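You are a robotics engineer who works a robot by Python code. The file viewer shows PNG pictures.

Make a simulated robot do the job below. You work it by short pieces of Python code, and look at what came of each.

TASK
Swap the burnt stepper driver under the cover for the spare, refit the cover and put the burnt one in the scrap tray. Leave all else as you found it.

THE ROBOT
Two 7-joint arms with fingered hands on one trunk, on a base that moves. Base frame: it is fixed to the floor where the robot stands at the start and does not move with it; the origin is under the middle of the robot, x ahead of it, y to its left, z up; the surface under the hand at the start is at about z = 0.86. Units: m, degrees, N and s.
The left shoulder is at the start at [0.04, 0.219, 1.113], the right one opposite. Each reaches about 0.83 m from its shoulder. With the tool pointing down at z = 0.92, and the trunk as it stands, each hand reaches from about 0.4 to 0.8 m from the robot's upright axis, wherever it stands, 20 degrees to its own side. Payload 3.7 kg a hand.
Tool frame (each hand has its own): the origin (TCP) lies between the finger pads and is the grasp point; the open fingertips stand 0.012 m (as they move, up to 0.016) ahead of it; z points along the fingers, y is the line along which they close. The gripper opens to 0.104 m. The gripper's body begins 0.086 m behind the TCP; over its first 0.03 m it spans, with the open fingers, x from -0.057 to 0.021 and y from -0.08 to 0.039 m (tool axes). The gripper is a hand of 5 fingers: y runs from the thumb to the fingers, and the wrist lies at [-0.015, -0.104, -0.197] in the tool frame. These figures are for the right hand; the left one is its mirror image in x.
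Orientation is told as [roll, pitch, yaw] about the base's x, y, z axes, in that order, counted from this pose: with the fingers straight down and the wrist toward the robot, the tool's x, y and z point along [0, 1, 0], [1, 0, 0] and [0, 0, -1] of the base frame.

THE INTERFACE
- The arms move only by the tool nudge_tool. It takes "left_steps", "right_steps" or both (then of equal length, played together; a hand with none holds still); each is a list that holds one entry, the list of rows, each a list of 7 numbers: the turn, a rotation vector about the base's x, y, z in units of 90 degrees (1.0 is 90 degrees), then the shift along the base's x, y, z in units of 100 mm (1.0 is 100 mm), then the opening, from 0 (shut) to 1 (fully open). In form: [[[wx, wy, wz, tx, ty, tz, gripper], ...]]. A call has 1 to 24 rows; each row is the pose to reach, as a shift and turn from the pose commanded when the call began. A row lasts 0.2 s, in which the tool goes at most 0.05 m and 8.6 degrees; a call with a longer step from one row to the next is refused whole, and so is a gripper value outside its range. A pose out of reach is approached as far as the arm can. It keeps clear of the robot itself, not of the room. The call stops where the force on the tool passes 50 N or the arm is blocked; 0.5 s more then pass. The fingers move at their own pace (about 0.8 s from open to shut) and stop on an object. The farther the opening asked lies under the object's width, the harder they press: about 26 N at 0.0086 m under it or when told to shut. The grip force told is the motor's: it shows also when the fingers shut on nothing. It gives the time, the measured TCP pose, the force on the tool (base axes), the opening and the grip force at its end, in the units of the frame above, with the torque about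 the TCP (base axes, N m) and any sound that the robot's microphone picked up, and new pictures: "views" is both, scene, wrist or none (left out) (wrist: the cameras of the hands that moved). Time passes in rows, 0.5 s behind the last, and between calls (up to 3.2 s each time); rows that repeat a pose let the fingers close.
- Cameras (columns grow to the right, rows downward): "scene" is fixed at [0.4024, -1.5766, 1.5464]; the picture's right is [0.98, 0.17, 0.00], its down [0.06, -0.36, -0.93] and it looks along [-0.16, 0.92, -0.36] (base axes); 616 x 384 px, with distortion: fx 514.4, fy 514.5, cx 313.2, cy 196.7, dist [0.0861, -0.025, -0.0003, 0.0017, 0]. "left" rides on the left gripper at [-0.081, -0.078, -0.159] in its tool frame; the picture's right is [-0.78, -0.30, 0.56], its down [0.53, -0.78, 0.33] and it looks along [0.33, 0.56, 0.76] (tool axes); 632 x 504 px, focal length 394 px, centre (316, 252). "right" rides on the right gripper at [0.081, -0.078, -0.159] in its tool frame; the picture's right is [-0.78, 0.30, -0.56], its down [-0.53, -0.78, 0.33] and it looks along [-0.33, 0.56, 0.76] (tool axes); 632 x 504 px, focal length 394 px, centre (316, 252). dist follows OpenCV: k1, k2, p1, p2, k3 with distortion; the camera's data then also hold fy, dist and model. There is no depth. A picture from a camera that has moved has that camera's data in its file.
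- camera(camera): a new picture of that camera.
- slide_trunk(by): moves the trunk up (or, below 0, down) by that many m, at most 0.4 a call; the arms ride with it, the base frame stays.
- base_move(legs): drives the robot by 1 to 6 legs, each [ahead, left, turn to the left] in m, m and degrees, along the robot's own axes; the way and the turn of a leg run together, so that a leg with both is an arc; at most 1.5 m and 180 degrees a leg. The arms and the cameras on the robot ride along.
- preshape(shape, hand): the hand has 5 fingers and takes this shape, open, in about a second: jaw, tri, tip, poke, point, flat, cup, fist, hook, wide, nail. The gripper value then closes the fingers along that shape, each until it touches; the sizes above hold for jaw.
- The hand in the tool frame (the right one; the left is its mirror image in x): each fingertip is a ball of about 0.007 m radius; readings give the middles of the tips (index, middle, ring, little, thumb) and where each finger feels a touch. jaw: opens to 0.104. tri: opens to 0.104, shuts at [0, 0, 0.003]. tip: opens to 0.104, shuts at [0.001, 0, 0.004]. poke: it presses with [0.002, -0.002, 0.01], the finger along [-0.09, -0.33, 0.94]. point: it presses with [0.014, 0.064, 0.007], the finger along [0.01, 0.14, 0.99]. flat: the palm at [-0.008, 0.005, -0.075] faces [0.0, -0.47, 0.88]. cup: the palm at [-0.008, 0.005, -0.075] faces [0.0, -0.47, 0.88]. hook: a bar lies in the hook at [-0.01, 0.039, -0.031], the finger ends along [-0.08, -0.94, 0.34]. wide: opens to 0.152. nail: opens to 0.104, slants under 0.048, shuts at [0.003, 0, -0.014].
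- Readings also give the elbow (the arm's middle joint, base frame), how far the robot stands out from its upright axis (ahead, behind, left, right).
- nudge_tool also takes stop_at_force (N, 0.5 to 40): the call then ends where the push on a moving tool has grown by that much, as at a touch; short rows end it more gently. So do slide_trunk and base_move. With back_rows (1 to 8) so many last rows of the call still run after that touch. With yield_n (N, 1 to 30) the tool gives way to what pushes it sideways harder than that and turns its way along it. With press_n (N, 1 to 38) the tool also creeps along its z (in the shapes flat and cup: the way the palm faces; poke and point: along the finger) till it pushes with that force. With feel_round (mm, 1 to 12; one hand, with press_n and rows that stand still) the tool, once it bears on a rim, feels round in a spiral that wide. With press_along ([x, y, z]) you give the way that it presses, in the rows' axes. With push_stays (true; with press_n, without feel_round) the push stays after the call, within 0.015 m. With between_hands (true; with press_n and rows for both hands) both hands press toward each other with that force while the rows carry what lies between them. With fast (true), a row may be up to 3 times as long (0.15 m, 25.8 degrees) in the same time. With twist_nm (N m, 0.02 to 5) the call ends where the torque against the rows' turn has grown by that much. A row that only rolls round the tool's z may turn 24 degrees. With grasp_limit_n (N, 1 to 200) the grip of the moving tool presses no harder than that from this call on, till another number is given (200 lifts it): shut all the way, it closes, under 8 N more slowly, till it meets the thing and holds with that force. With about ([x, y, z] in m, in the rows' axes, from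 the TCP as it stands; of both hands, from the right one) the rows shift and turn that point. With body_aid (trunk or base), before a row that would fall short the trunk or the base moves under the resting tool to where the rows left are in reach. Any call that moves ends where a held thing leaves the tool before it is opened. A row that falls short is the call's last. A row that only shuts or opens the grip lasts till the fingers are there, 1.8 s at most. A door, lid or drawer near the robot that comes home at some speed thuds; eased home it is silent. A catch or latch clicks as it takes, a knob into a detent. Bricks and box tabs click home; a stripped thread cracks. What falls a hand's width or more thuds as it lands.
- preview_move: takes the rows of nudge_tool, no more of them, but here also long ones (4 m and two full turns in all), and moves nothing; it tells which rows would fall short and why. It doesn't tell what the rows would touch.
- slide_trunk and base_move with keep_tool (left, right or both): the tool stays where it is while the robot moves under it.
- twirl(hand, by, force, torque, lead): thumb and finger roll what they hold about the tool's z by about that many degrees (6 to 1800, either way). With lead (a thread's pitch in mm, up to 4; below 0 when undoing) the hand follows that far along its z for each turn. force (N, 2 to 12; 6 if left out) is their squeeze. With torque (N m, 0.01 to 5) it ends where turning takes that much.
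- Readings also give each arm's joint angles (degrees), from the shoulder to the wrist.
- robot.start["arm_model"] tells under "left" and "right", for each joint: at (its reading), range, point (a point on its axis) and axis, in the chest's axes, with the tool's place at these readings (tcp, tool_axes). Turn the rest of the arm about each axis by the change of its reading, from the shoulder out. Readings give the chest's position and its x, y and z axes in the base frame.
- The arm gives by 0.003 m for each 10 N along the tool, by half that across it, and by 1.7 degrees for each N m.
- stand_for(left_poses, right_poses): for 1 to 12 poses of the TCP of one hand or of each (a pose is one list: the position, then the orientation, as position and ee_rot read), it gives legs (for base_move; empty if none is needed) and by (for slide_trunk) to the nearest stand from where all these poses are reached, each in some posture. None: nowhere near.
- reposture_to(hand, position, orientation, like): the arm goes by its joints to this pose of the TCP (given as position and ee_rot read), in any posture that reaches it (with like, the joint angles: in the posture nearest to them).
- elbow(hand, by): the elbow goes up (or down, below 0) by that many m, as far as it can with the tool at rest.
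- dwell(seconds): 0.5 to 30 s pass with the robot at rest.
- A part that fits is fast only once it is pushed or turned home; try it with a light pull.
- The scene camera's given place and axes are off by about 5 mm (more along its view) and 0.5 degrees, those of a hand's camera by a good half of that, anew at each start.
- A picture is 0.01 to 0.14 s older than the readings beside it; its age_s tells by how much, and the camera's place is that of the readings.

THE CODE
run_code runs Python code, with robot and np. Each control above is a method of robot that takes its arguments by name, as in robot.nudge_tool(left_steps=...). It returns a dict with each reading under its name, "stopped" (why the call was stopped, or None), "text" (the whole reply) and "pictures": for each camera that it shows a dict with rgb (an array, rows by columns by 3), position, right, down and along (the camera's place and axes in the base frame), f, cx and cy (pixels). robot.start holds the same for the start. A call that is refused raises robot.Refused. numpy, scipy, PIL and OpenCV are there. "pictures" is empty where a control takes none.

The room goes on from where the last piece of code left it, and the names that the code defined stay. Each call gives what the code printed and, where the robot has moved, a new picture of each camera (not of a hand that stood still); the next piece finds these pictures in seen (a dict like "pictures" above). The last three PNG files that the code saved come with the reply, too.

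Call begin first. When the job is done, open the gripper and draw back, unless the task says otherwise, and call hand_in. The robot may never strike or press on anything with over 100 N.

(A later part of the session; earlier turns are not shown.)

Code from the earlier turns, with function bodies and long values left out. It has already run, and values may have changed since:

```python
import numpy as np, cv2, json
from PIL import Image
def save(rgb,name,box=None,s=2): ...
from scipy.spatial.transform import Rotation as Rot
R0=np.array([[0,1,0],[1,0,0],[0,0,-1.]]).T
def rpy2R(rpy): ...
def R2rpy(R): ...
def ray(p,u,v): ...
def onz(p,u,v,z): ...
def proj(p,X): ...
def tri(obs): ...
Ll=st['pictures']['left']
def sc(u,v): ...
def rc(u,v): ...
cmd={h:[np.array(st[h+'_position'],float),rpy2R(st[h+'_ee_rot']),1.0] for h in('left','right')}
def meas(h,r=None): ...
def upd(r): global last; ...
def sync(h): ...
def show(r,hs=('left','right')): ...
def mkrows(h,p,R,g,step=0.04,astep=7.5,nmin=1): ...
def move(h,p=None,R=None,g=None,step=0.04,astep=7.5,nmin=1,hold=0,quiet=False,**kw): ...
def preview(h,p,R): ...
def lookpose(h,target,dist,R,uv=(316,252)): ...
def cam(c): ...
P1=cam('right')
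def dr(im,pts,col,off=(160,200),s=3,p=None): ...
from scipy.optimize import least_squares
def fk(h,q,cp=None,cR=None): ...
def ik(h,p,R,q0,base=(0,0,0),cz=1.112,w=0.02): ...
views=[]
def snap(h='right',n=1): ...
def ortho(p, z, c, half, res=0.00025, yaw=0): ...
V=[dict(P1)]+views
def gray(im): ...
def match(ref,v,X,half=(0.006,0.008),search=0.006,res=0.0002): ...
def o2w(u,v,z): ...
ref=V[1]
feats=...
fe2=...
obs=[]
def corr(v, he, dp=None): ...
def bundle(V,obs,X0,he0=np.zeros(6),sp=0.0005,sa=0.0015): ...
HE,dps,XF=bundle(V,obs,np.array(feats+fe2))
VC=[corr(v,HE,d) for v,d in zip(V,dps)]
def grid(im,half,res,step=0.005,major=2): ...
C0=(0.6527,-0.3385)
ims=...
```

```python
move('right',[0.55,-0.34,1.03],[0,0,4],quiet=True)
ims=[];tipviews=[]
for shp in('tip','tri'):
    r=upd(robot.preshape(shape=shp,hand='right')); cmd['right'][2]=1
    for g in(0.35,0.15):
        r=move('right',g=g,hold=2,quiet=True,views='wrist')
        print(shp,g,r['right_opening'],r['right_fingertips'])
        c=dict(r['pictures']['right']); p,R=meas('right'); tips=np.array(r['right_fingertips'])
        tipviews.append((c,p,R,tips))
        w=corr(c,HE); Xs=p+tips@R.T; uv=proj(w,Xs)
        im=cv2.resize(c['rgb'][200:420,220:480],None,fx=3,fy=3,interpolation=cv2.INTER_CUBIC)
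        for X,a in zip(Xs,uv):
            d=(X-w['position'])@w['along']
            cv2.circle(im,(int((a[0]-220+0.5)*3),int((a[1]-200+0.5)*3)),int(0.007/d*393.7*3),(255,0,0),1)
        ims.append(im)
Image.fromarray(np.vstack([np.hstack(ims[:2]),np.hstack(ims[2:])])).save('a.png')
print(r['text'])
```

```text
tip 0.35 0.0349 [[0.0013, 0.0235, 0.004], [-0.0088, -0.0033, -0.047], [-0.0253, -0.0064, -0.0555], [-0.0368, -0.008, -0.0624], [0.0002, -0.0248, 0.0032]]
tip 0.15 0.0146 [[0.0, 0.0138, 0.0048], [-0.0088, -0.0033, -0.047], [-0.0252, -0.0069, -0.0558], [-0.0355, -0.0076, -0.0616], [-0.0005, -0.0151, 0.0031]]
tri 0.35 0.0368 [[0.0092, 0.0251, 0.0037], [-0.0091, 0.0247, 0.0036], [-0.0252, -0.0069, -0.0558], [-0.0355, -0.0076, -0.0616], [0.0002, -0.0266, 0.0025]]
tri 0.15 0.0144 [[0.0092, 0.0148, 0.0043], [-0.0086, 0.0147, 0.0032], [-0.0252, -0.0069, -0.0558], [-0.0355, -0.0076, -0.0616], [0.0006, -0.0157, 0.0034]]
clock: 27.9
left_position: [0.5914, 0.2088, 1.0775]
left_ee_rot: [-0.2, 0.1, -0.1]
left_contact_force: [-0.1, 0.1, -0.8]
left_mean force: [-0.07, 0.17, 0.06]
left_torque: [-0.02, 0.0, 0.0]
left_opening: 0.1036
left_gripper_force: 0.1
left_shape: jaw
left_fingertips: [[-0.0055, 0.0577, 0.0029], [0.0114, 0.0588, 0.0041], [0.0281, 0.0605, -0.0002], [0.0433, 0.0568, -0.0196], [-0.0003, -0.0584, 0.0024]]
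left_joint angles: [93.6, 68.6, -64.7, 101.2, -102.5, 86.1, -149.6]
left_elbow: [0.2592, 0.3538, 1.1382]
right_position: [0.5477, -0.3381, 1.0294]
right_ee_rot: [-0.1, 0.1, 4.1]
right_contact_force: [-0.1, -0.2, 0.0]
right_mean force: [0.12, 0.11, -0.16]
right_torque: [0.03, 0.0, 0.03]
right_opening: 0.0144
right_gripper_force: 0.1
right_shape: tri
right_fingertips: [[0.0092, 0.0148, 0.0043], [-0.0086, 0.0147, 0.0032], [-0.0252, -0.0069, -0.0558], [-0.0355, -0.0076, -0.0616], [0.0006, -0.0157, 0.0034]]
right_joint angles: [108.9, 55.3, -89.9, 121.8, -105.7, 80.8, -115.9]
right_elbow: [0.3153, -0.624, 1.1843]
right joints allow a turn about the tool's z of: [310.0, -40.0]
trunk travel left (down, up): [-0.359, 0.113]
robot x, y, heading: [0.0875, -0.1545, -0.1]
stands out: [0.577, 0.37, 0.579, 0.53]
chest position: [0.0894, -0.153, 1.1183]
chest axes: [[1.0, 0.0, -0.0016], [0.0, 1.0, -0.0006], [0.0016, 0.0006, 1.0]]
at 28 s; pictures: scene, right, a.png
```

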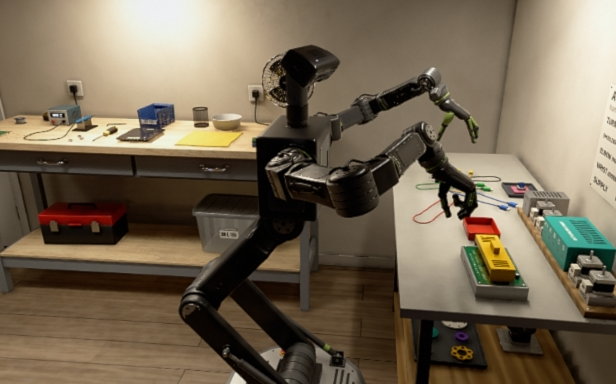

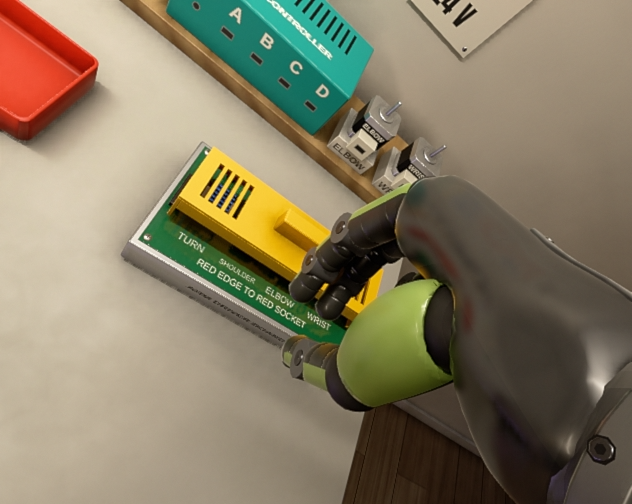

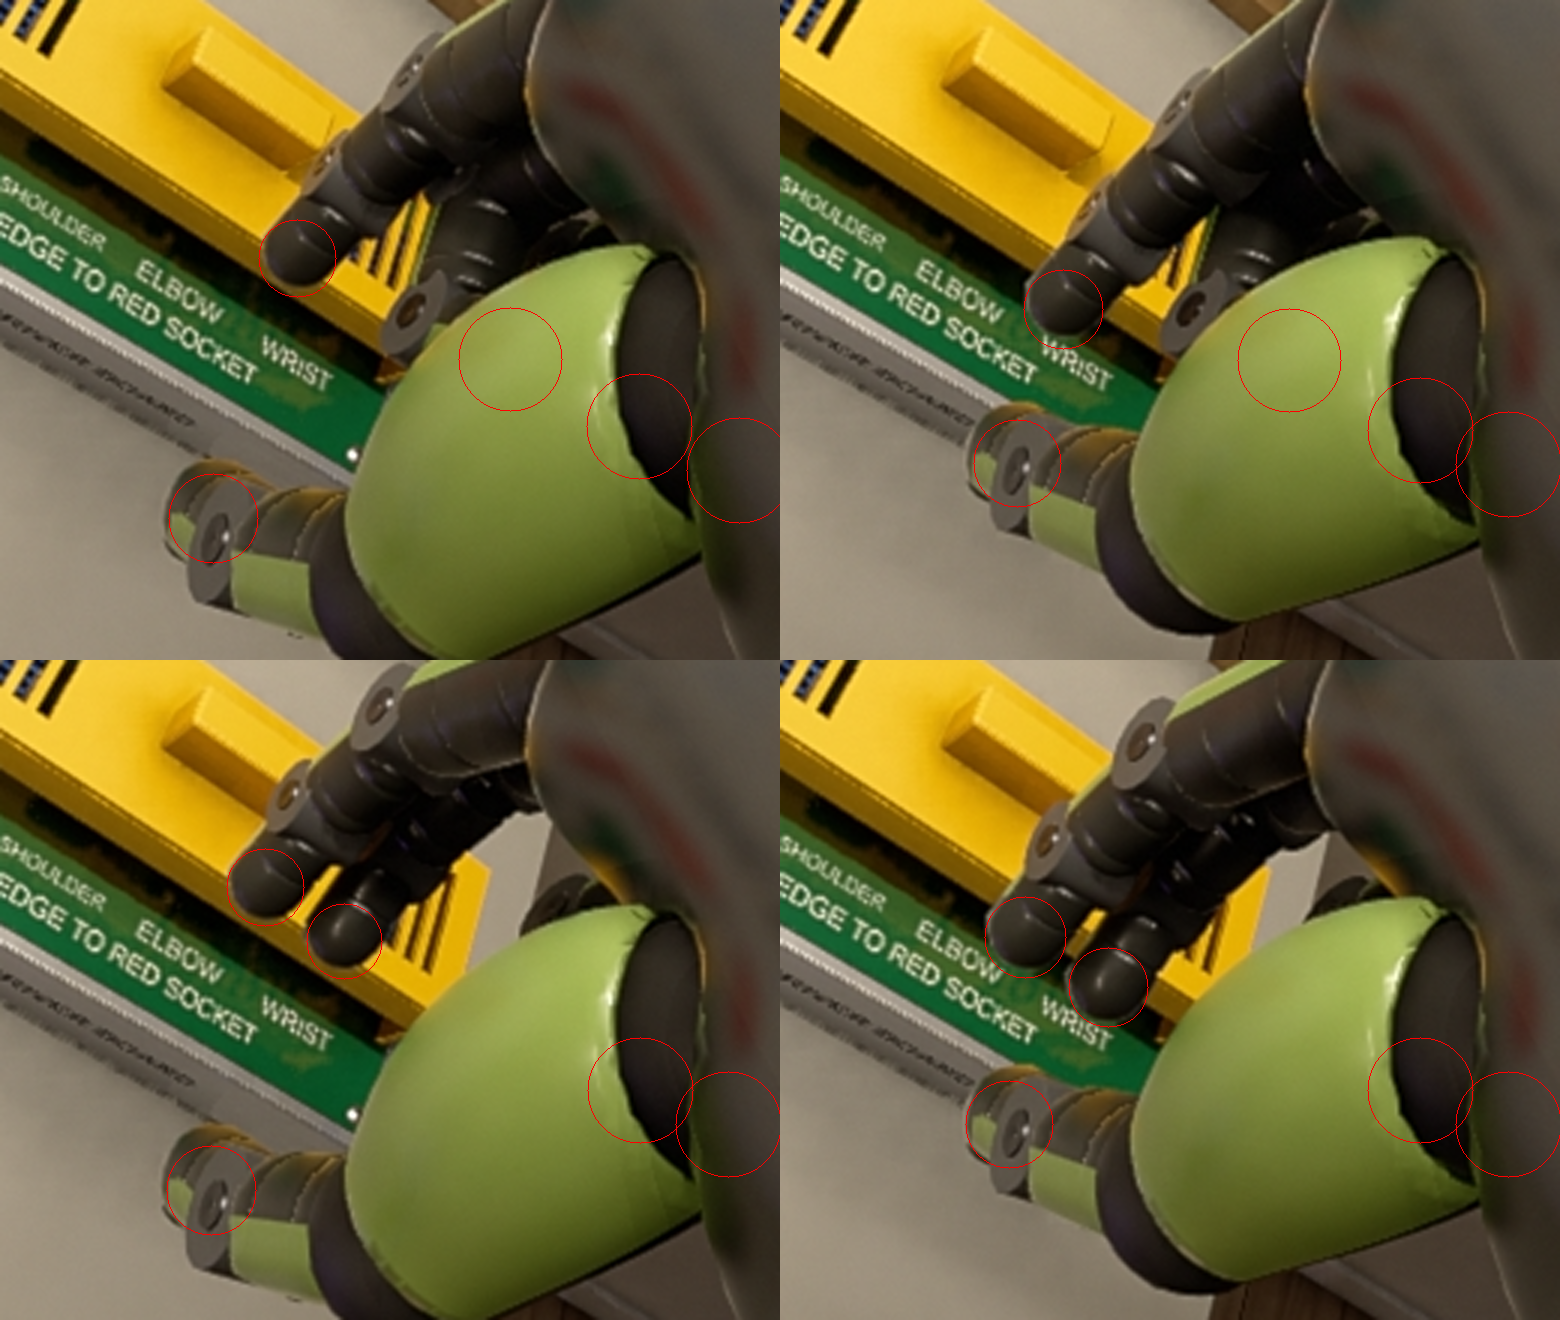

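```python
def goto(h,p,R=None,g=None,tol=0.0007,it=2,**kw):
    p=np.array(p,float)
    if R is None: R=cmd[h][1].copy()
    R=np.array(R,float)
    if R.shape==(3,): R=rpy2R(R)
    r=move(h,p,R,g,quiet=True,**kw)
    for i in range(it):
        if r['stopped']: break
        pm,Rm=meas(h)
        if np.linalg.norm(pm-p)<tol and np.degrees(Rot.from_matrix(Rm@R.T).magnitude())<0.3: break
        sync(h); r=move(h,p,R,g,quiet=True,**kw)
    show(r,(h,)); return r
KN=np.array([0.6535,-0.339])
r=goto('right',[*KN,0.985],[0,0,4],g=0.33)
pre=snap()
r=move('right',[*KN,0.9495],step=0.006,stop_at_force=4)
print(r['text'])
c=snap(); save(c['rgb'],'a.png',(150,150,450,420),4)
```

```text
t 30.8 stopped None
  right [0.6537, -0.3399, 0.9853] [-0.1, 0.1, 4.1] F [-0.4, 0.5, -0.1] T [-0.02, 0.01, 0.01] open 0.0329 gf 0.1
t 33.0 stopped None
  right [0.652, -0.3398, 0.9505] [-0.1, -0.3, 4.1] F [-0.5, -0.1, -0.1] T [0.01, 0.02, 0.01] open 0.0329 gf 0.0
clock: 33.0
left_position: [0.5919, 0.2093, 1.078]
left_ee_rot: [-0.2, 0.1, -0.1]
left_contact_force: [-0.3, -0.1, 0.6]
left_torque: [0.04, 0.01, -0.01]
left_opening: 0.1036
left_gripper_force: 0.2
left_shape: jaw
left_fingertips: [[-0.0055, 0.0577, 0.0029], [0.0114, 0.0588, 0.0041], [0.0281, 0.0605, -0.0002], [0.0433, 0.0568, -0.0196], [-0.0003, -0.0584, 0.0024]]
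left_joint angles: [93.4, 68.8, -64.7, 101.4, -102.5, 85.9, -149.5]
left_elbow: [0.2601, 0.3561, 1.139]
right_position: [0.652, -0.3398, 0.9505]
right_ee_rot: [-0.1, -0.3, 4.1]
right_contact_force: [-0.5, -0.1, -0.1]
right_torque: [0.01, 0.02, 0.01]
right_opening: 0.0329
right_gripper_force: 0.0
right_shape: tri
right_fingertips: [[0.009, 0.0243, 0.0048], [-0.0094, 0.0239, 0.0037], [-0.0252, -0.0069, -0.0558], [-0.0355, -0.0076, -0.0616], [-0.0007, -0.0254, 0.0031]]
right_joint angles: [97.3, 46.5, -95.0, 101.4, -115.7, 66.8, -122.8]
right_elbow: [0.3586, -0.5877, 1.151]
right joints allow a turn about the tool's z of: [140.0, -30.0]
trunk travel left (down, up): [-0.359, 0.113]
robot x, y, heading: [0.0875, -0.1545, -0.1]
stands out: [0.626, 0.368, 0.58, 0.503]
chest position: [0.0905, -0.153, 1.1213]
chest axes: [[1.0, 0.0, -0.0019], [0.0, 1.0, -0.0007], [0.0019, 0.0007, 1.0]]
at 33 s; pictures: scene, right, a.png
```

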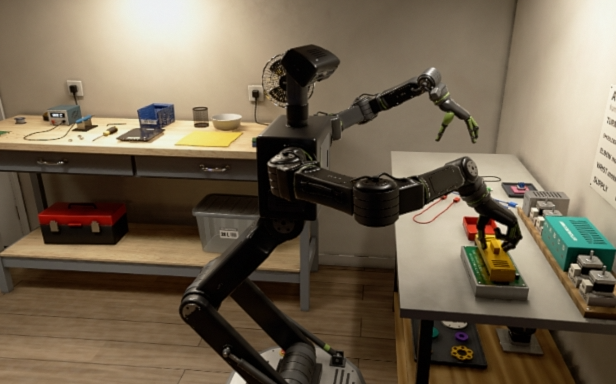

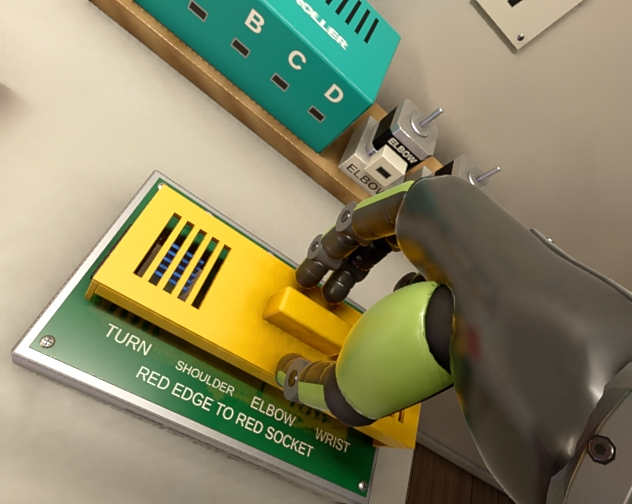

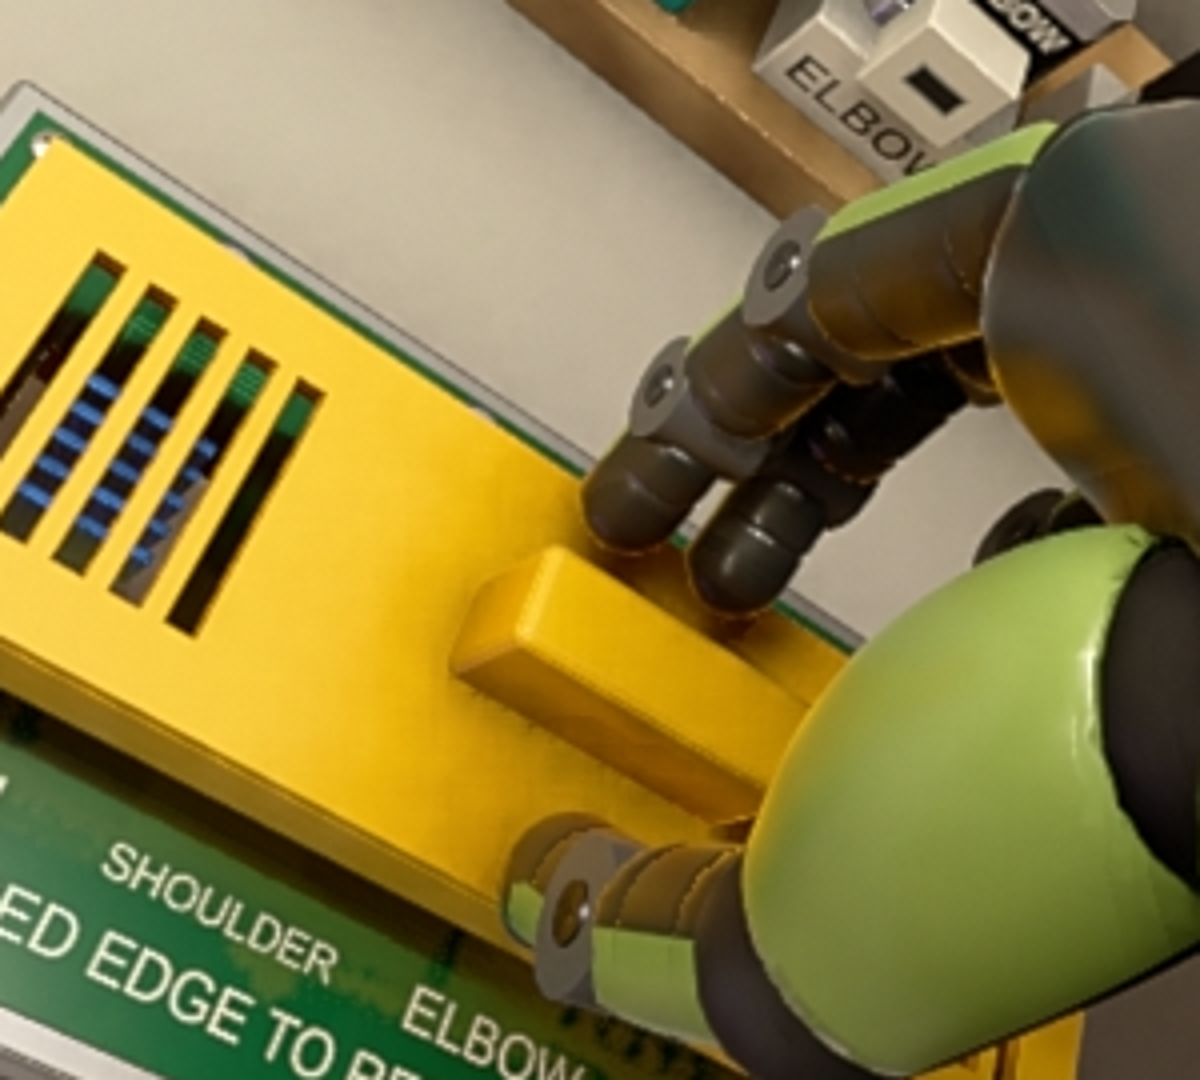

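```python
def rel(h,d,**kw): return move(h,cmd[h][0]+np.array(d),**kw)
def touch(r,h='right'): return {k:v for k,v in r.items() if k.startswith(h) and any(w in k for w in('touch','feel'))}
r=rel('right',[0.001,0.0005,-0.001],hold=1)
r=move('right',g=0.0,hold=4,grasp_limit_n=20)
print(r['right_fingertips'],touch(r))
cov_seat=dict(r=r,cam=snap(),cmd=[cmd['right'][0].copy(),cmd['right'][1].copy()])
for i in range(4):
    r=rel('right',[0,0,0.002],hold=2,stop_at_force=20)
    if r['stopped']: break
print(r['text'][-700:])
```

```text
t 33.7 stopped None
  right [0.6537, -0.3384, 0.9493] [-0.1, -0.3, 4.1] F [0.2, 0.6, -0.1] T [-0.02, -0.02, 0.0] open 0.0329 gf 0.0
t 35.9 stopped None
  right [0.6536, -0.3381, 0.9498] [0.0, -0.3, 4.1] F [-0.8, 1.5, 0.1] T [0.0, -0.04, 0.02] open 0.0073 gf 20.1
   left_mean force [-0.11, -0.03, -0.09]
   right_mean force [-0.2, 0.23, 0.3]
   right_touch [[0.0082, 0.0079, 0.0047], [-0.0086, 0.0078, 0.0027], None, None, [-0.0002, -0.0059, 0.0037]]
[[0.0094, 0.0121, 0.0043], [-0.0087, 0.0119, 0.0029], [-0.0241, -0.0066, -0.063], [-0.0352, -0.0071, -0.0676], [0.0006, -0.0119, 0.003]] {'right_touch': [[0.0082, 0.0079, 0.0047], [-0.0086, 0.0078, 0.0027], None, None, [-0.0002, -0.0059, 0.0037]]}
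t 36.7 stopped None
  right [0.6532, -0.3385, 0.9512] [0.0, -0.1, 3.9] F [-2.7, -1.3, -4.0] T [0.06, 0.0, 0.0] open 0.007 gf 20.1
   left_mean force [-0.45, 0.09, 0.01]
   right_mean force [-2.5, -0.22, -2.59]
   right_touch [[0.0087, 0.0067, 0.0047], [-0.0083, 0.0067, 0.0035], None, None, [0.0001, -0.0071, 0.003]]
t 37.5 stopped None
  right [0.6532, -0.3387, 0.9515] [-0.1, -0.2, 3.9] F [-2.7, 1.5, -7.2] T [0.03, -0.01, -0.03] open 0.0072 gf 20.0
   left_mean force [0.06, -0.28, 0.26]
   right_mean force [-1.89, 1.38, -6.22]
   right_touch [[0.0086, 0.0075, 0.0046], [-0.009, 0.0067, 0.0027], None, None, [0.0004, -0.0072, 0.0027]]
t 38.4 stopped None
  right [0.6536, -0.3391, 0.9548] [-0.1, -0.3, 3.9] F [0.7, 0.4, -0.1] T [0.01, 0.02, 0.01] open 0.0072 gf 20.1
   left_mean force [-0.44, -0.02, -0.26]
   right_mean force [-0.05, 0.16, -0.56]
   right_touch [[0.0094, 0.0064, 0.0032], [-0.0087, 0.0083, 0.0025], None, None, [0.0006, -0.0072, 0.0031]]
   heard pop
t 39.1 stopped None
  right [0.6546, -0.3388, 0.9576] [-0.1, -0.3, 3.9] F [-0.1, 0.4, -0.7] T [0.03, -0.02, 0.0] open 0.0072 gf 19.9
   left_mean force [0.27, 0.17, -0.15]
   right_mean force [-0.09, -0.2, -0.45]
   right_touch [[0.0094, 0.0068, 0.0038], [-0.0087, 0.0077, 0.003], None, None, [0.0, -0.0074, 0.0033]]
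r_force: 19.9
right_shape: tri
right_fingertips: [[0.0094, 0.0121, 0.0043], [-0.0087, 0.0119, 0.0029], [-0.0251, -0.0034, -0.0663], [-0.0375, -0.006, -0.0698], [0.0006, -0.0119, 0.003]]
right_touch: [[0.0094, 0.0068, 0.0038], [-0.0087, 0.0077, 0.003], -, -, [0.0, -0.0074, 0.0033]]
right_joint angles: [97.9, 46.3, -94.5, 100.9, -114.9, 67.4, -123.3]
right_elbow: [0.3586, -0.5884, 1.153]
right joints allow a turn about the tool's z of: [140.0, -30.0]
trunk travel left (down, up): [-0.359, 0.113]
robot x, y, heading: [0.0875, -0.1545, -0.1]
stands out: [0.618, 0.368, 0.58, 0.502]
chest position: [0.0906, -0.153, 1.1213]
chest axes: [[1.0, 0.0, -0.002], [0.0, 1.0, -0.0007], [0.002, 0.0007, 1.0]]
at 39 s; pictures: scene, right
```

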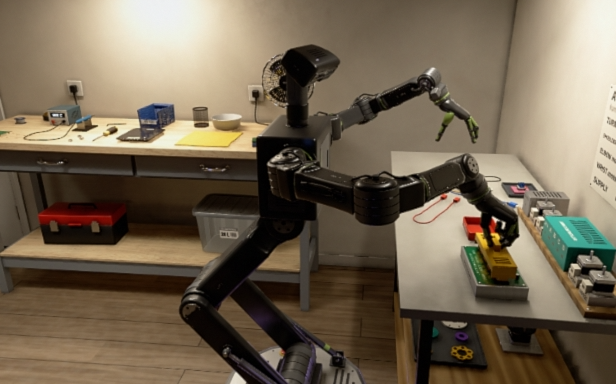

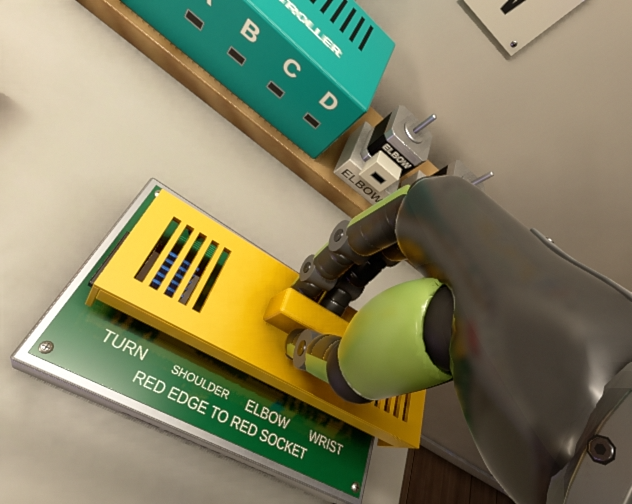

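```python
def show(r,hs=('left','right')):
    print('t',r['clock'],'stopped',r['stopped'],{k:r[k] for k in r if k in('heard',)})
    for h in hs:
        print(' ',h,r[h+'_position'],r[h+'_ee_rot'],'F',r.get(h+'_mean force',r[h+'_contact_force']),'T',r[h+'_torque'],'open',r[h+'_opening'],'gf',r[h+'_gripper_force'])
cov_up=[]
for dz in(0.008,0.015,0.04):
    r=rel('right',[0,0,dz],step=0.005,hold=2,stop_at_force=6)
    cov_up.append((r,snap()))
    if r['stopped']: break
S=cam('scene'); save(S['rgb'],'a.png',(440,190,560,310),8)
save(cov_up[-1][1]['rgb'],'b.png',(0,130,450,504),3)
```

```text
t 40.1 stopped None {}
  right [0.6532, -0.3386, 0.9666] [-0.1, -0.3, 3.9] F [-0.08, -0.16, -0.42] T [0.0, 0.01, -0.01] open 0.0072 gf 20.2
t 41.5 stopped None {}
  right [0.6546, -0.3404, 0.9804] [-0.1, -0.3, 3.9] F [-0.43, -0.38, -0.27] T [0.0, 0.04, 0.03] open 0.0078 gf 20.1
t 43.9 stopped None {}
  right [0.6546, -0.3412, 1.0208] [-0.1, -0.3, 3.9] F [0.21, -0.27, -0.61] T [0.01, 0.0, -0.01] open 0.0078 gf 19.7
at 44 s; pictures: scene, right, a.png, b.png
```

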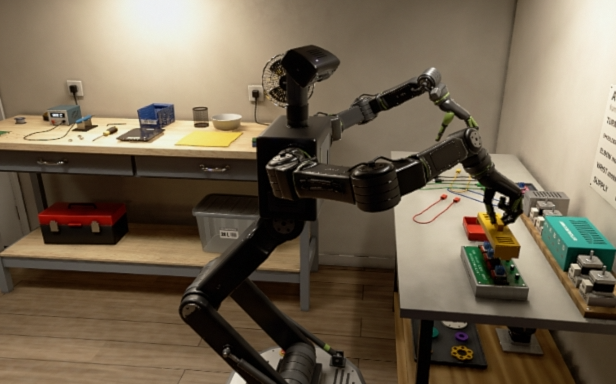

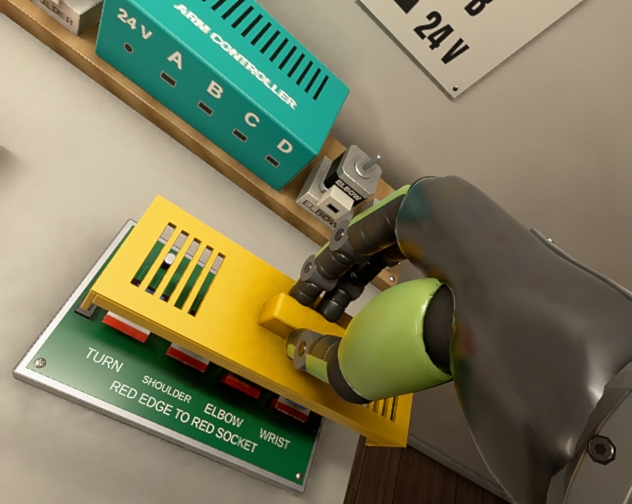

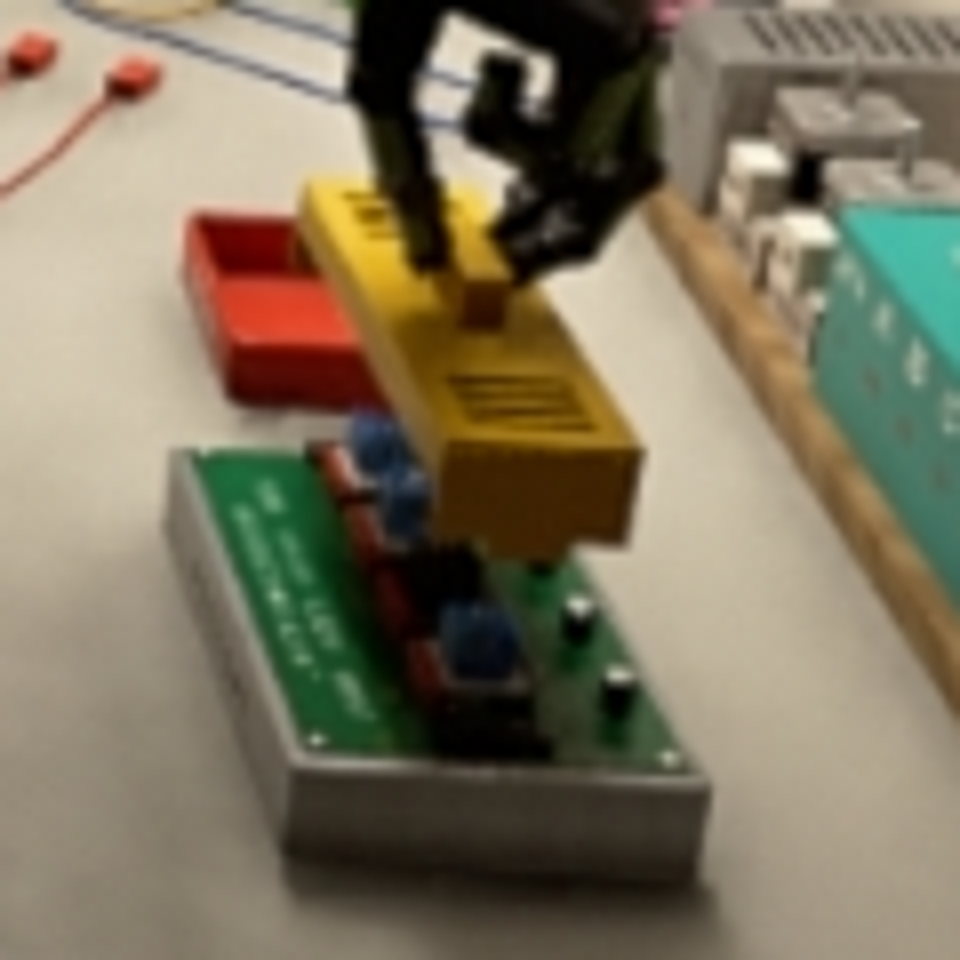

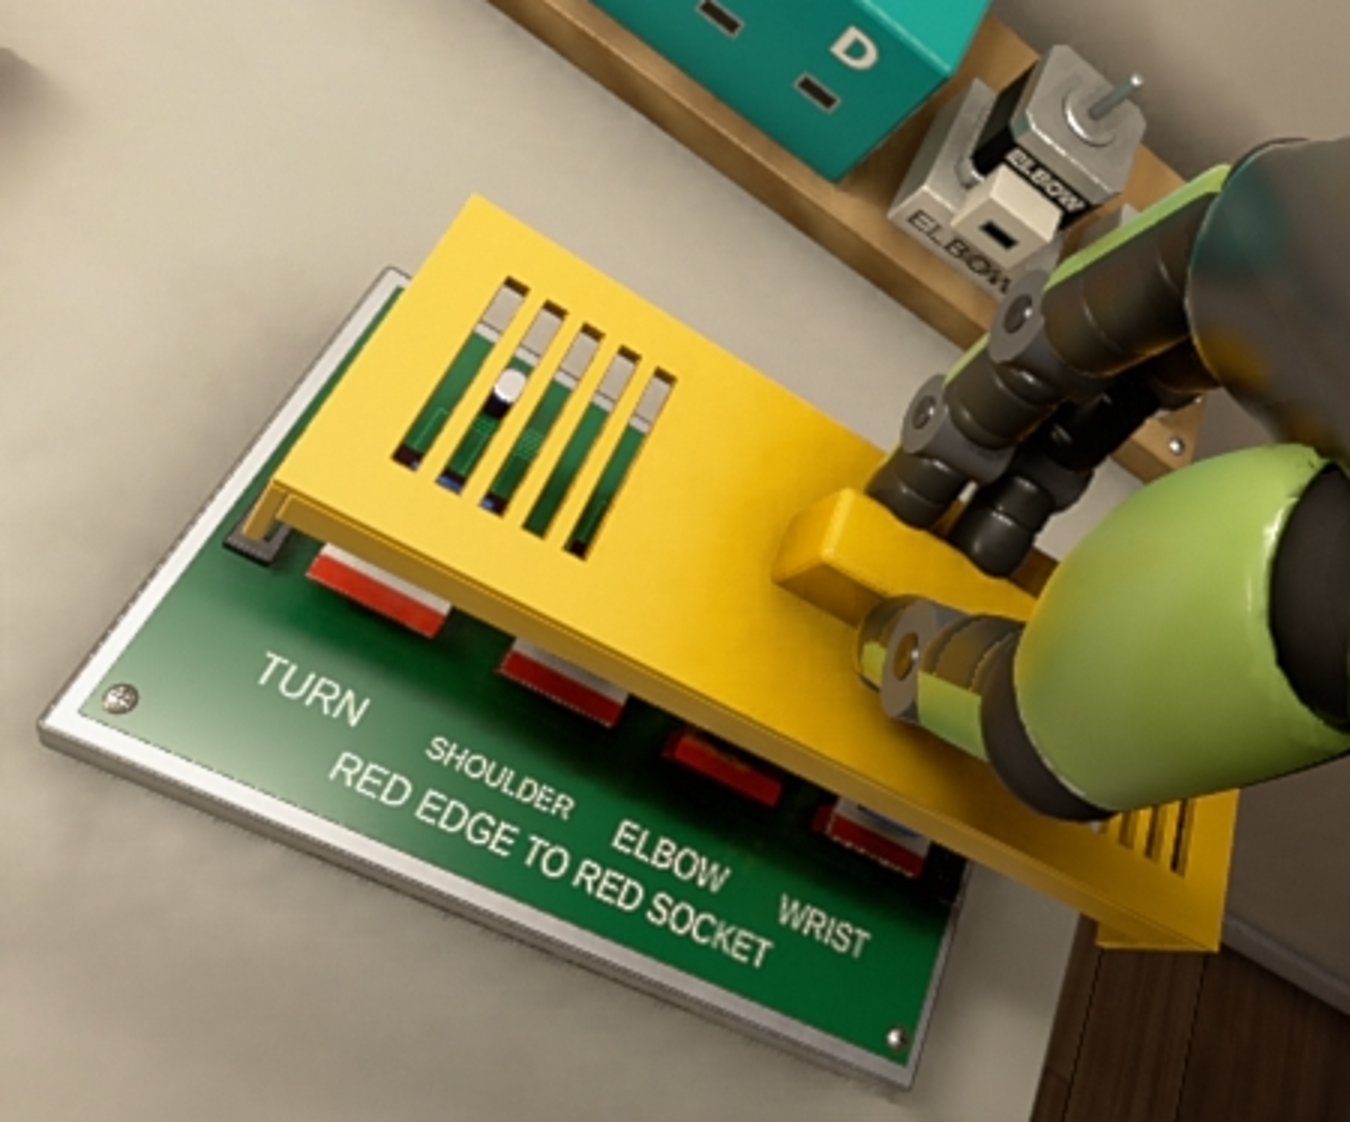

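```python
from scipy.ndimage import map_coordinates, gaussian_filter
def T_apply(pose,X): return np.asarray(X)@pose[1].T+pose[0]
def Rz(a): return Rot.from_euler('z',a,degrees=True).as_matrix()
def edgefit(ws,segs,pose,rng=(5,3,2,1.5),sp=0.005,sa=5.0,ds=0.0015,minG=8,verbose=True,free=None,ret=False):
    # ws: list of cams; segs: list (per cam) of [(A,B)] in object frame
    p0,Ro=pose; x=np.zeros(6)
    imgs=[gaussian_filter(np.asarray(w['rgb']).astype(float),(0.6,0.6,0)) for w in ws]
    sa_=np.radians(np.ones(3)*sa); sp_=np.ones(3)*sp
    def P(x): return (p0+x[:3],Rot.from_rotvec(x[3:]).as_matrix()@Ro)
    for k in rng:
        data=[]
        for w,im,sg in zip(ws,imgs,segs):
            pts=[];dirs=[]
            for A,B in sg:
                A=np.array(A,float);B=np.array(B,float);L=np.linalg.norm(B-A);n=max(2,int(L/ds))
                for t in (np.arange(n)+0.5)/n: pts.append(A+(B-A)*t);dirs.append((B-A)/L)
            pts=np.array(pts);dirs=np.array(dirs)
            uv=proj(w,T_apply(P(x),pts));uv2=proj(w,T_apply(P(x),pts+dirs*1e-4));t=uv2-uv;t/=np.linalg.norm(t,axis=1)[:,None];nn=np.stack([-t[:,1],t[:,0]],1)
            s=np.arange(-k-0.5,k+0.51,0.25)
            Q=uv[:,None,:]+s[None,:,None]*nn[:,None,:]
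            prof=np.stack([map_coordinates(im[...,c],[Q[...,1],Q[...,0]],order=3,mode='nearest') for c in range(3)],-1)
            G=np.linalg.norm(prof[:,4:]-prof[:,:-4],axis=-1); sc_=s[2:-2]
            j=np.argmax(G*np.exp(-0.5*(sc_/(1.5*k))**2),1); ok=(j>0)&(j<G.shape[1]-1)&(G[np.arange(len(j)),j]>minG)
            j=np.clip(j,1,G.shape[1]-2); i=np.arange(len(j)); den=G[i,j-1]-2*G[i,j]+G[i,j+1]
            off=sc_[j]+0.25*np.clip(0.5*(G[i,j-1]-G[i,j+1])/np.where(den<0,den,-1e9),-1,1)
            ok&=(uv[:,0]>2)&(uv[:,0]<im.shape[1]-3)&(uv[:,1]>2)&(uv[:,1]<im.shape[0]-3)
            data.append((w,pts[ok],(uv+off[:,None]*nn)[ok],nn[ok]))
        def f(x):
            r=[np.sum((proj(w,T_apply(P(x),pts))-q)*nn,1)/0.3 for w,pts,q,nn in data]
            return np.r_[np.concatenate(r),x[:3]/sp_,x[3:]/sa_]
        so=least_squares(f,x,loss='soft_l1',x_scale=[1e-3]*3+[1e-2]*3); x=so.x
    res=so.fun[:-6]*0.3; cov=np.linalg.inv(so.jac.T@so.jac); sd=np.sqrt(np.diag(cov))
    if verbose: print('fit n',len(res),'med|r|',np.median(abs(res)).round(2),'pos',P(x)[0],'rpy',Rot.from_matrix(P(x)[1]).as_euler('xyz',degrees=True).round(2),'sd',(sd[:3]*1000).round(2),np.degrees(sd[3:]).round(2))
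    return P(x)
def overlay(w,segs,pose,box,s=4,col=(255,0,255),base=None):
    im=base if base is not None else cv2.resize(np.asarray(w['rgb'])[box[1]:box[3],box[0]:box[2]],None,fx=s,fy=s,interpolation=cv2.INTER_CUBIC)
    for A,B in segs:
        uv=((proj(w,T_apply(pose,[A,B]))-np.array(box[:2])+0.5)*s-0.5)*16
        cv2.line(im,tuple(int(a) for a in uv[0]),tuple(int(a) for a in uv[1]),col,1,cv2.LINE_AA,4)
    return im
def mm(segs): return [(np.array(a)/1000.,np.array(b)/1000.) for a,b in segs]
cs=[((-28,93.5,0),(28,93.5,0)),((28,93.5,0),(28,25,0)),((-28,93,0),(-28,15,0)),((-28,-65,0),(-28,-93,0)),((-28,-93.5,0),(-5,-93.5,0))]
for y in(52,59,66,73,80):
    cs+=[((-17,y+2,0),(17,y+2,0)),((-17,y-2,0),(17,y-2,0)),((-18,y-1.5,0),(-18,y+1.5,0)),((18,y-1.5,0),(18,y+1.5,0))]
COV=mm(cs)
def intool(pose,r,h='right'):
    p,R=meas(h,r); t=R.T@(pose[0]-p); return t,R.T@pose[1]
def fromtool(rel_,r,h='right'):
    p,R=meas(h,r); return p+R@rel_[0],R@rel_[1]
def pr_rel(rel_): print('   in tool',(rel_[0]*1000).round(2),Rot.from_matrix(R0@rel_[1]).as_euler('xyz',degrees=True).round(2))
COVPOSE=(np.array([0.6534,-0.3388,0.935]),Rz(4.0))
w=corr(cov_seat['cam'],HE); ps=edgefit([w],[COV],COVPOSE); rl=intool(ps,cov_seat['r']); pr_rel(rl); cov_seat['pose']=ps
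ims=[overlay(w,COV,ps,(60,160,440,470),2)]
for r,c in cov_up:
    w=corr(c,HE); ps=edgefit([w],[COV],fromtool(rl,r)); rl=intool(ps,r); pr_rel(rl); ims.append(overlay(w,COV,ps,(60,160,440,470),2))
Image.fromarray(np.vstack([np.hstack(ims[:2]),np.hstack(ims[2:])])).save('a.png')
print(onz(Ll,590,380,0.862))
```

```text
fit n 403 med|r| 0.11 pos [ 0.6546 -0.3392  0.935 ] rpy [-0.   -0.02  4.07] sd [0.04 0.01 0.07] [0.05 0.11 0.03]
   in tool [-1.2   0.86 14.8 ] [-0.    0.28 -0.03]
fit n 166 med|r| 0.37 pos [ 0.6533 -0.3385  0.953 ] rpy [6.49 0.21 4.71] sd [0.09 0.02 0.14] [0.07 0.5  0.06]
   in tool [ 0.1  -0.01 13.63] [6.59 0.51 0.81]
fit n 159 med|r| 0.4 pos [ 0.6553 -0.3403  0.9669] rpy [6.99 1.12 5.25] sd [0.09 0.03 0.15] [0.08 0.39 0.06]
   in tool [ 0.09  0.68 13.5 ] [7.09 1.41 1.36]
fit n 155 med|r| 0.45 pos [ 0.653  -0.3403  1.0093] rpy [7.4  2.37 5.26] sd [0.09 0.03 0.15] [0.08 0.39 0.06]
   in tool [ 1.06 -1.55 11.53] [7.51 2.67 1.37]
[ 0.4805 -0.0242  0.862 ]
at 44 s; pictures: a.png
```

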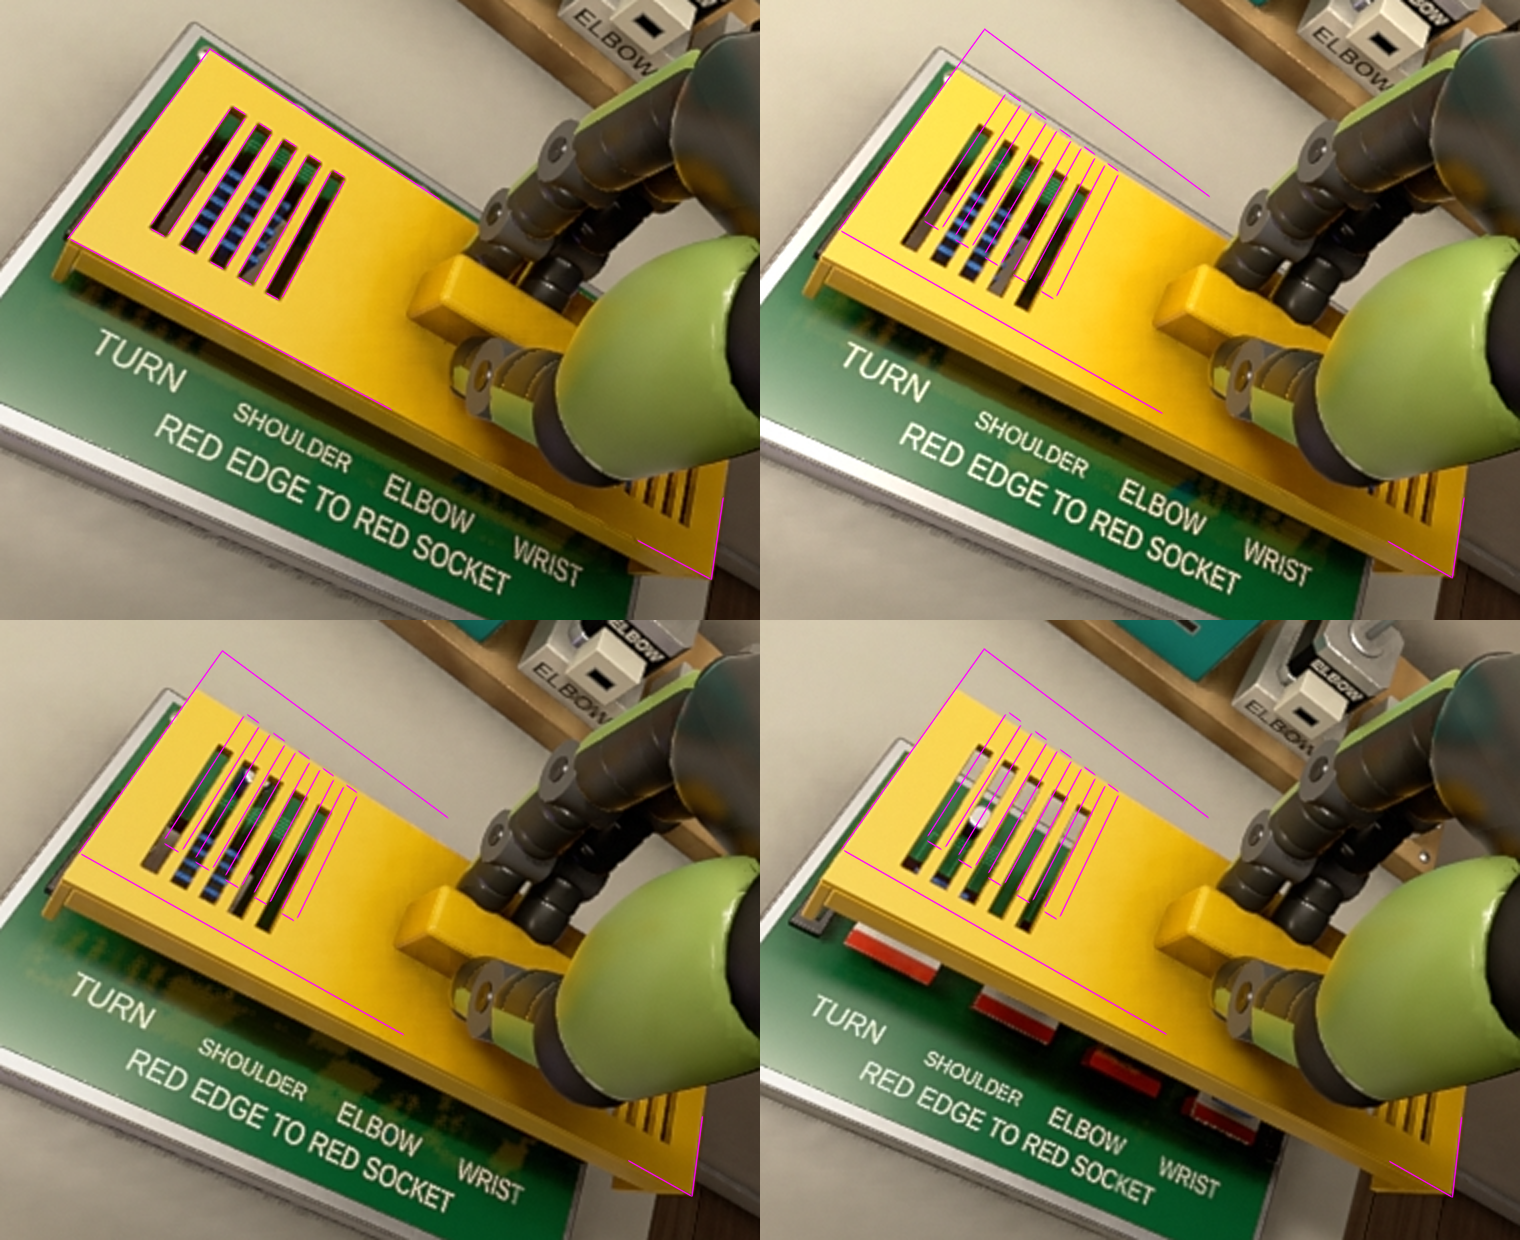

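```python
def pnp(w,pts,uvs,pose,sp=0.01,sa=10):
    pts=np.array(pts)/1000.;uvs=np.array(uvs,float)
    def P(x): return (pose[0]+x[:3],Rot.from_rotvec(x[3:]).as_matrix()@pose[1])
    s=least_squares(lambda x:np.r_[(proj(w,T_apply(P(x),pts))-uvs).ravel(),x[:3]/sp,x[3:]/np.radians(sa)],np.zeros(6),x_scale=0.01)
    print('pnp res',s.fun[:-6].round(1)); return P(s.x)
r,c=cov_up[-1]; w=corr(c,HE)
rl0=intool(cov_seat['pose'],cov_seat['r'])
b=lambda u,v:((u+0.5)/3-0.5,(v+0.5)/3-0.5+130)
ps=pnp(w,[(28,93.5,0),(-28,93.5,0),(-28,-93.5,0),(18,82,0),(-18,50,0),(18,50,0)],[b(472,194),b(272,482),b(1218,951),b(508,277),b(584,560),b(677,379)],fromtool(rl0,r))
ps=edgefit([w],[COV],ps,rng=(2,1.5,1.5)); rl=intool(ps,r); pr_rel(rl)
Image.fromarray(overlay(w,COV,ps,(60,160,440,470),3)).save('a.png')
for r,c in cov_up[:2][::-1]:
    w=corr(c,HE); ps=edgefit([w],[COV],fromtool(rl,r),rng=(3,2,1.5,1.5)); rl=intool(ps,r); pr_rel(rl)
```

```text
pnp res [ 0.5 -0.1 -0.3 -0.6  0.1 -0.3 -0.1  0.2 -0.1  0.8 -0.1 -0. ]
fit n 402 med|r| 0.13 pos [ 0.6535 -0.3399  0.9982] rpy [0.66 1.36 5.18] sd [0.04 0.01 0.08] [0.05 0.12 0.03]
   in tool [ 1.44 -1.14 22.63] [0.77 1.66 1.29]
fit n 381 med|r| 0.15 pos [ 0.6547 -0.3399  0.957 ] rpy [ 0.66 -1.44  5.18] sd [0.06 0.01 0.09] [0.06 0.14 0.04]
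   in tool [ 0.49 -0.02 23.45] [ 0.77 -1.15  1.28]
fit n 393 med|r| 0.22 pos [ 0.654  -0.338   0.9431] rpy [-0.02 -3.07  4.82] sd [0.05 0.01 0.09] [0.07 0.17 0.03]
   in tool [ 0.63  0.71 23.48] [ 0.09 -2.77  0.91]
at 44 s; pictures: a.png
```

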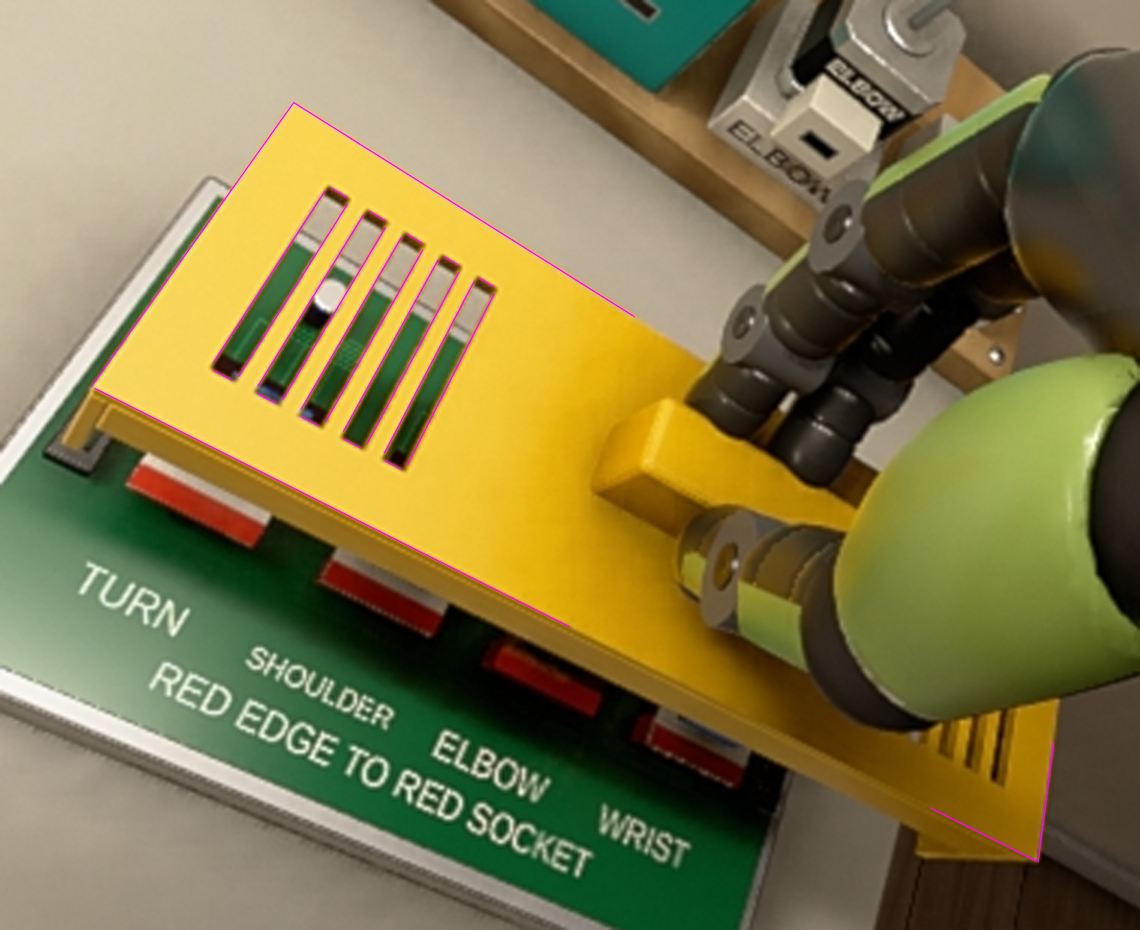

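```python
r=move('right',[0.51,-0.32,1.02],step=0.012)
c=snap(); w=corr(c,HE); ps=edgefit([w],[COV],fromtool((np.array([0.0012,-0.001,0.0228]),R0.T@Rot.from_euler('xyz',[0.77,1.6,1.3],degrees=True).as_matrix()),r),rng=(4,3,2,1.5)); rl=intool(ps,r); pr_rel(rl)
if not r['stopped']:
    r=move('right',[0.51,-0.32,0.94],step=0.01,stop_at_force=3)
    c=snap(); w=corr(c,HE); ps=edgefit([w],[COV],fromtool(rl,r),rng=(4,3,2,1.5)); rl=intool(ps,r); pr_rel(rl)
    if not r['stopped']:
        r=move('right',[0.51,-0.32,0.912],step=0.002,stop_at_force=2)
    c=snap(); w=corr(c,HE); ps=edgefit([w],[COV],fromtool(rl,r),rng=(4,3,2,1.5)); rl=intool(ps,r); pr_rel(rl)
Image.fromarray(overlay(w,COV,ps,(60,160,440,470),3)).save('a.png')
```

```text
t 46.9 stopped None {}
  right [0.5088, -0.3199, 1.0221] [-0.1, -0.5, 4.0] F [-0.7, 0.7, -0.5] T [0.01, 0.0, -0.01] open 0.0078 gf 19.8
fit n 407 med|r| 0.15 pos [ 0.5098 -0.3202  0.9998] rpy [ 0.21 -0.02  5.3 ] sd [0.04 0.01 0.08] [0.05 0.12 0.02]
   in tool [-0.33  0.74 22.28] [0.32 0.47 1.31]
t 50.5 stopped None {}
  right [0.5093, -0.3209, 0.9398] [-0.2, -0.1, 4.0] F [-0.7, -0.5, -0.8] T [0.01, 0.0, 0.01] open 0.0071 gf 19.6
fit n 407 med|r| 0.2 pos [ 0.5095 -0.3202  0.9168] rpy [1.18 0.74 7.08] sd [0.04 0.02 0.08] [0.05 0.13 0.02]
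   in tool [ 0.76  0.24 23.03] [1.39 0.83 3.08]
!! stop/err stopped in row 13 (right hand): the force on the tool changed by as much as was asked; the commanded pose now lies on the row's line, as far along as the tool got 0.007541883053985877 0.28284264067556636
t 53.5 stopped stopped in row 13 (right hand): the force on the tool changed by as much as was asked; the commanded pose now lies on the row's line, as far along as the tool got {}
  right [0.5086, -0.3196, 0.9194] [-0.2, -0.2, 4.0] F [-0.2, -0.2, 0.0] T [0.02, 0.02, 0.02] open 0.0066 gf 19.8
fit n 201 med|r| 0.67 pos [ 0.51   -0.3139  0.8901] rpy [18.7   5.21 12.41] sd [0.12 0.08 0.3 ] [0.11 0.21 0.07]
   in tool [ 5.74  1.69 29.33] [18.92  5.37  8.43]
at 54 s; pictures: scene, right, a.png
```

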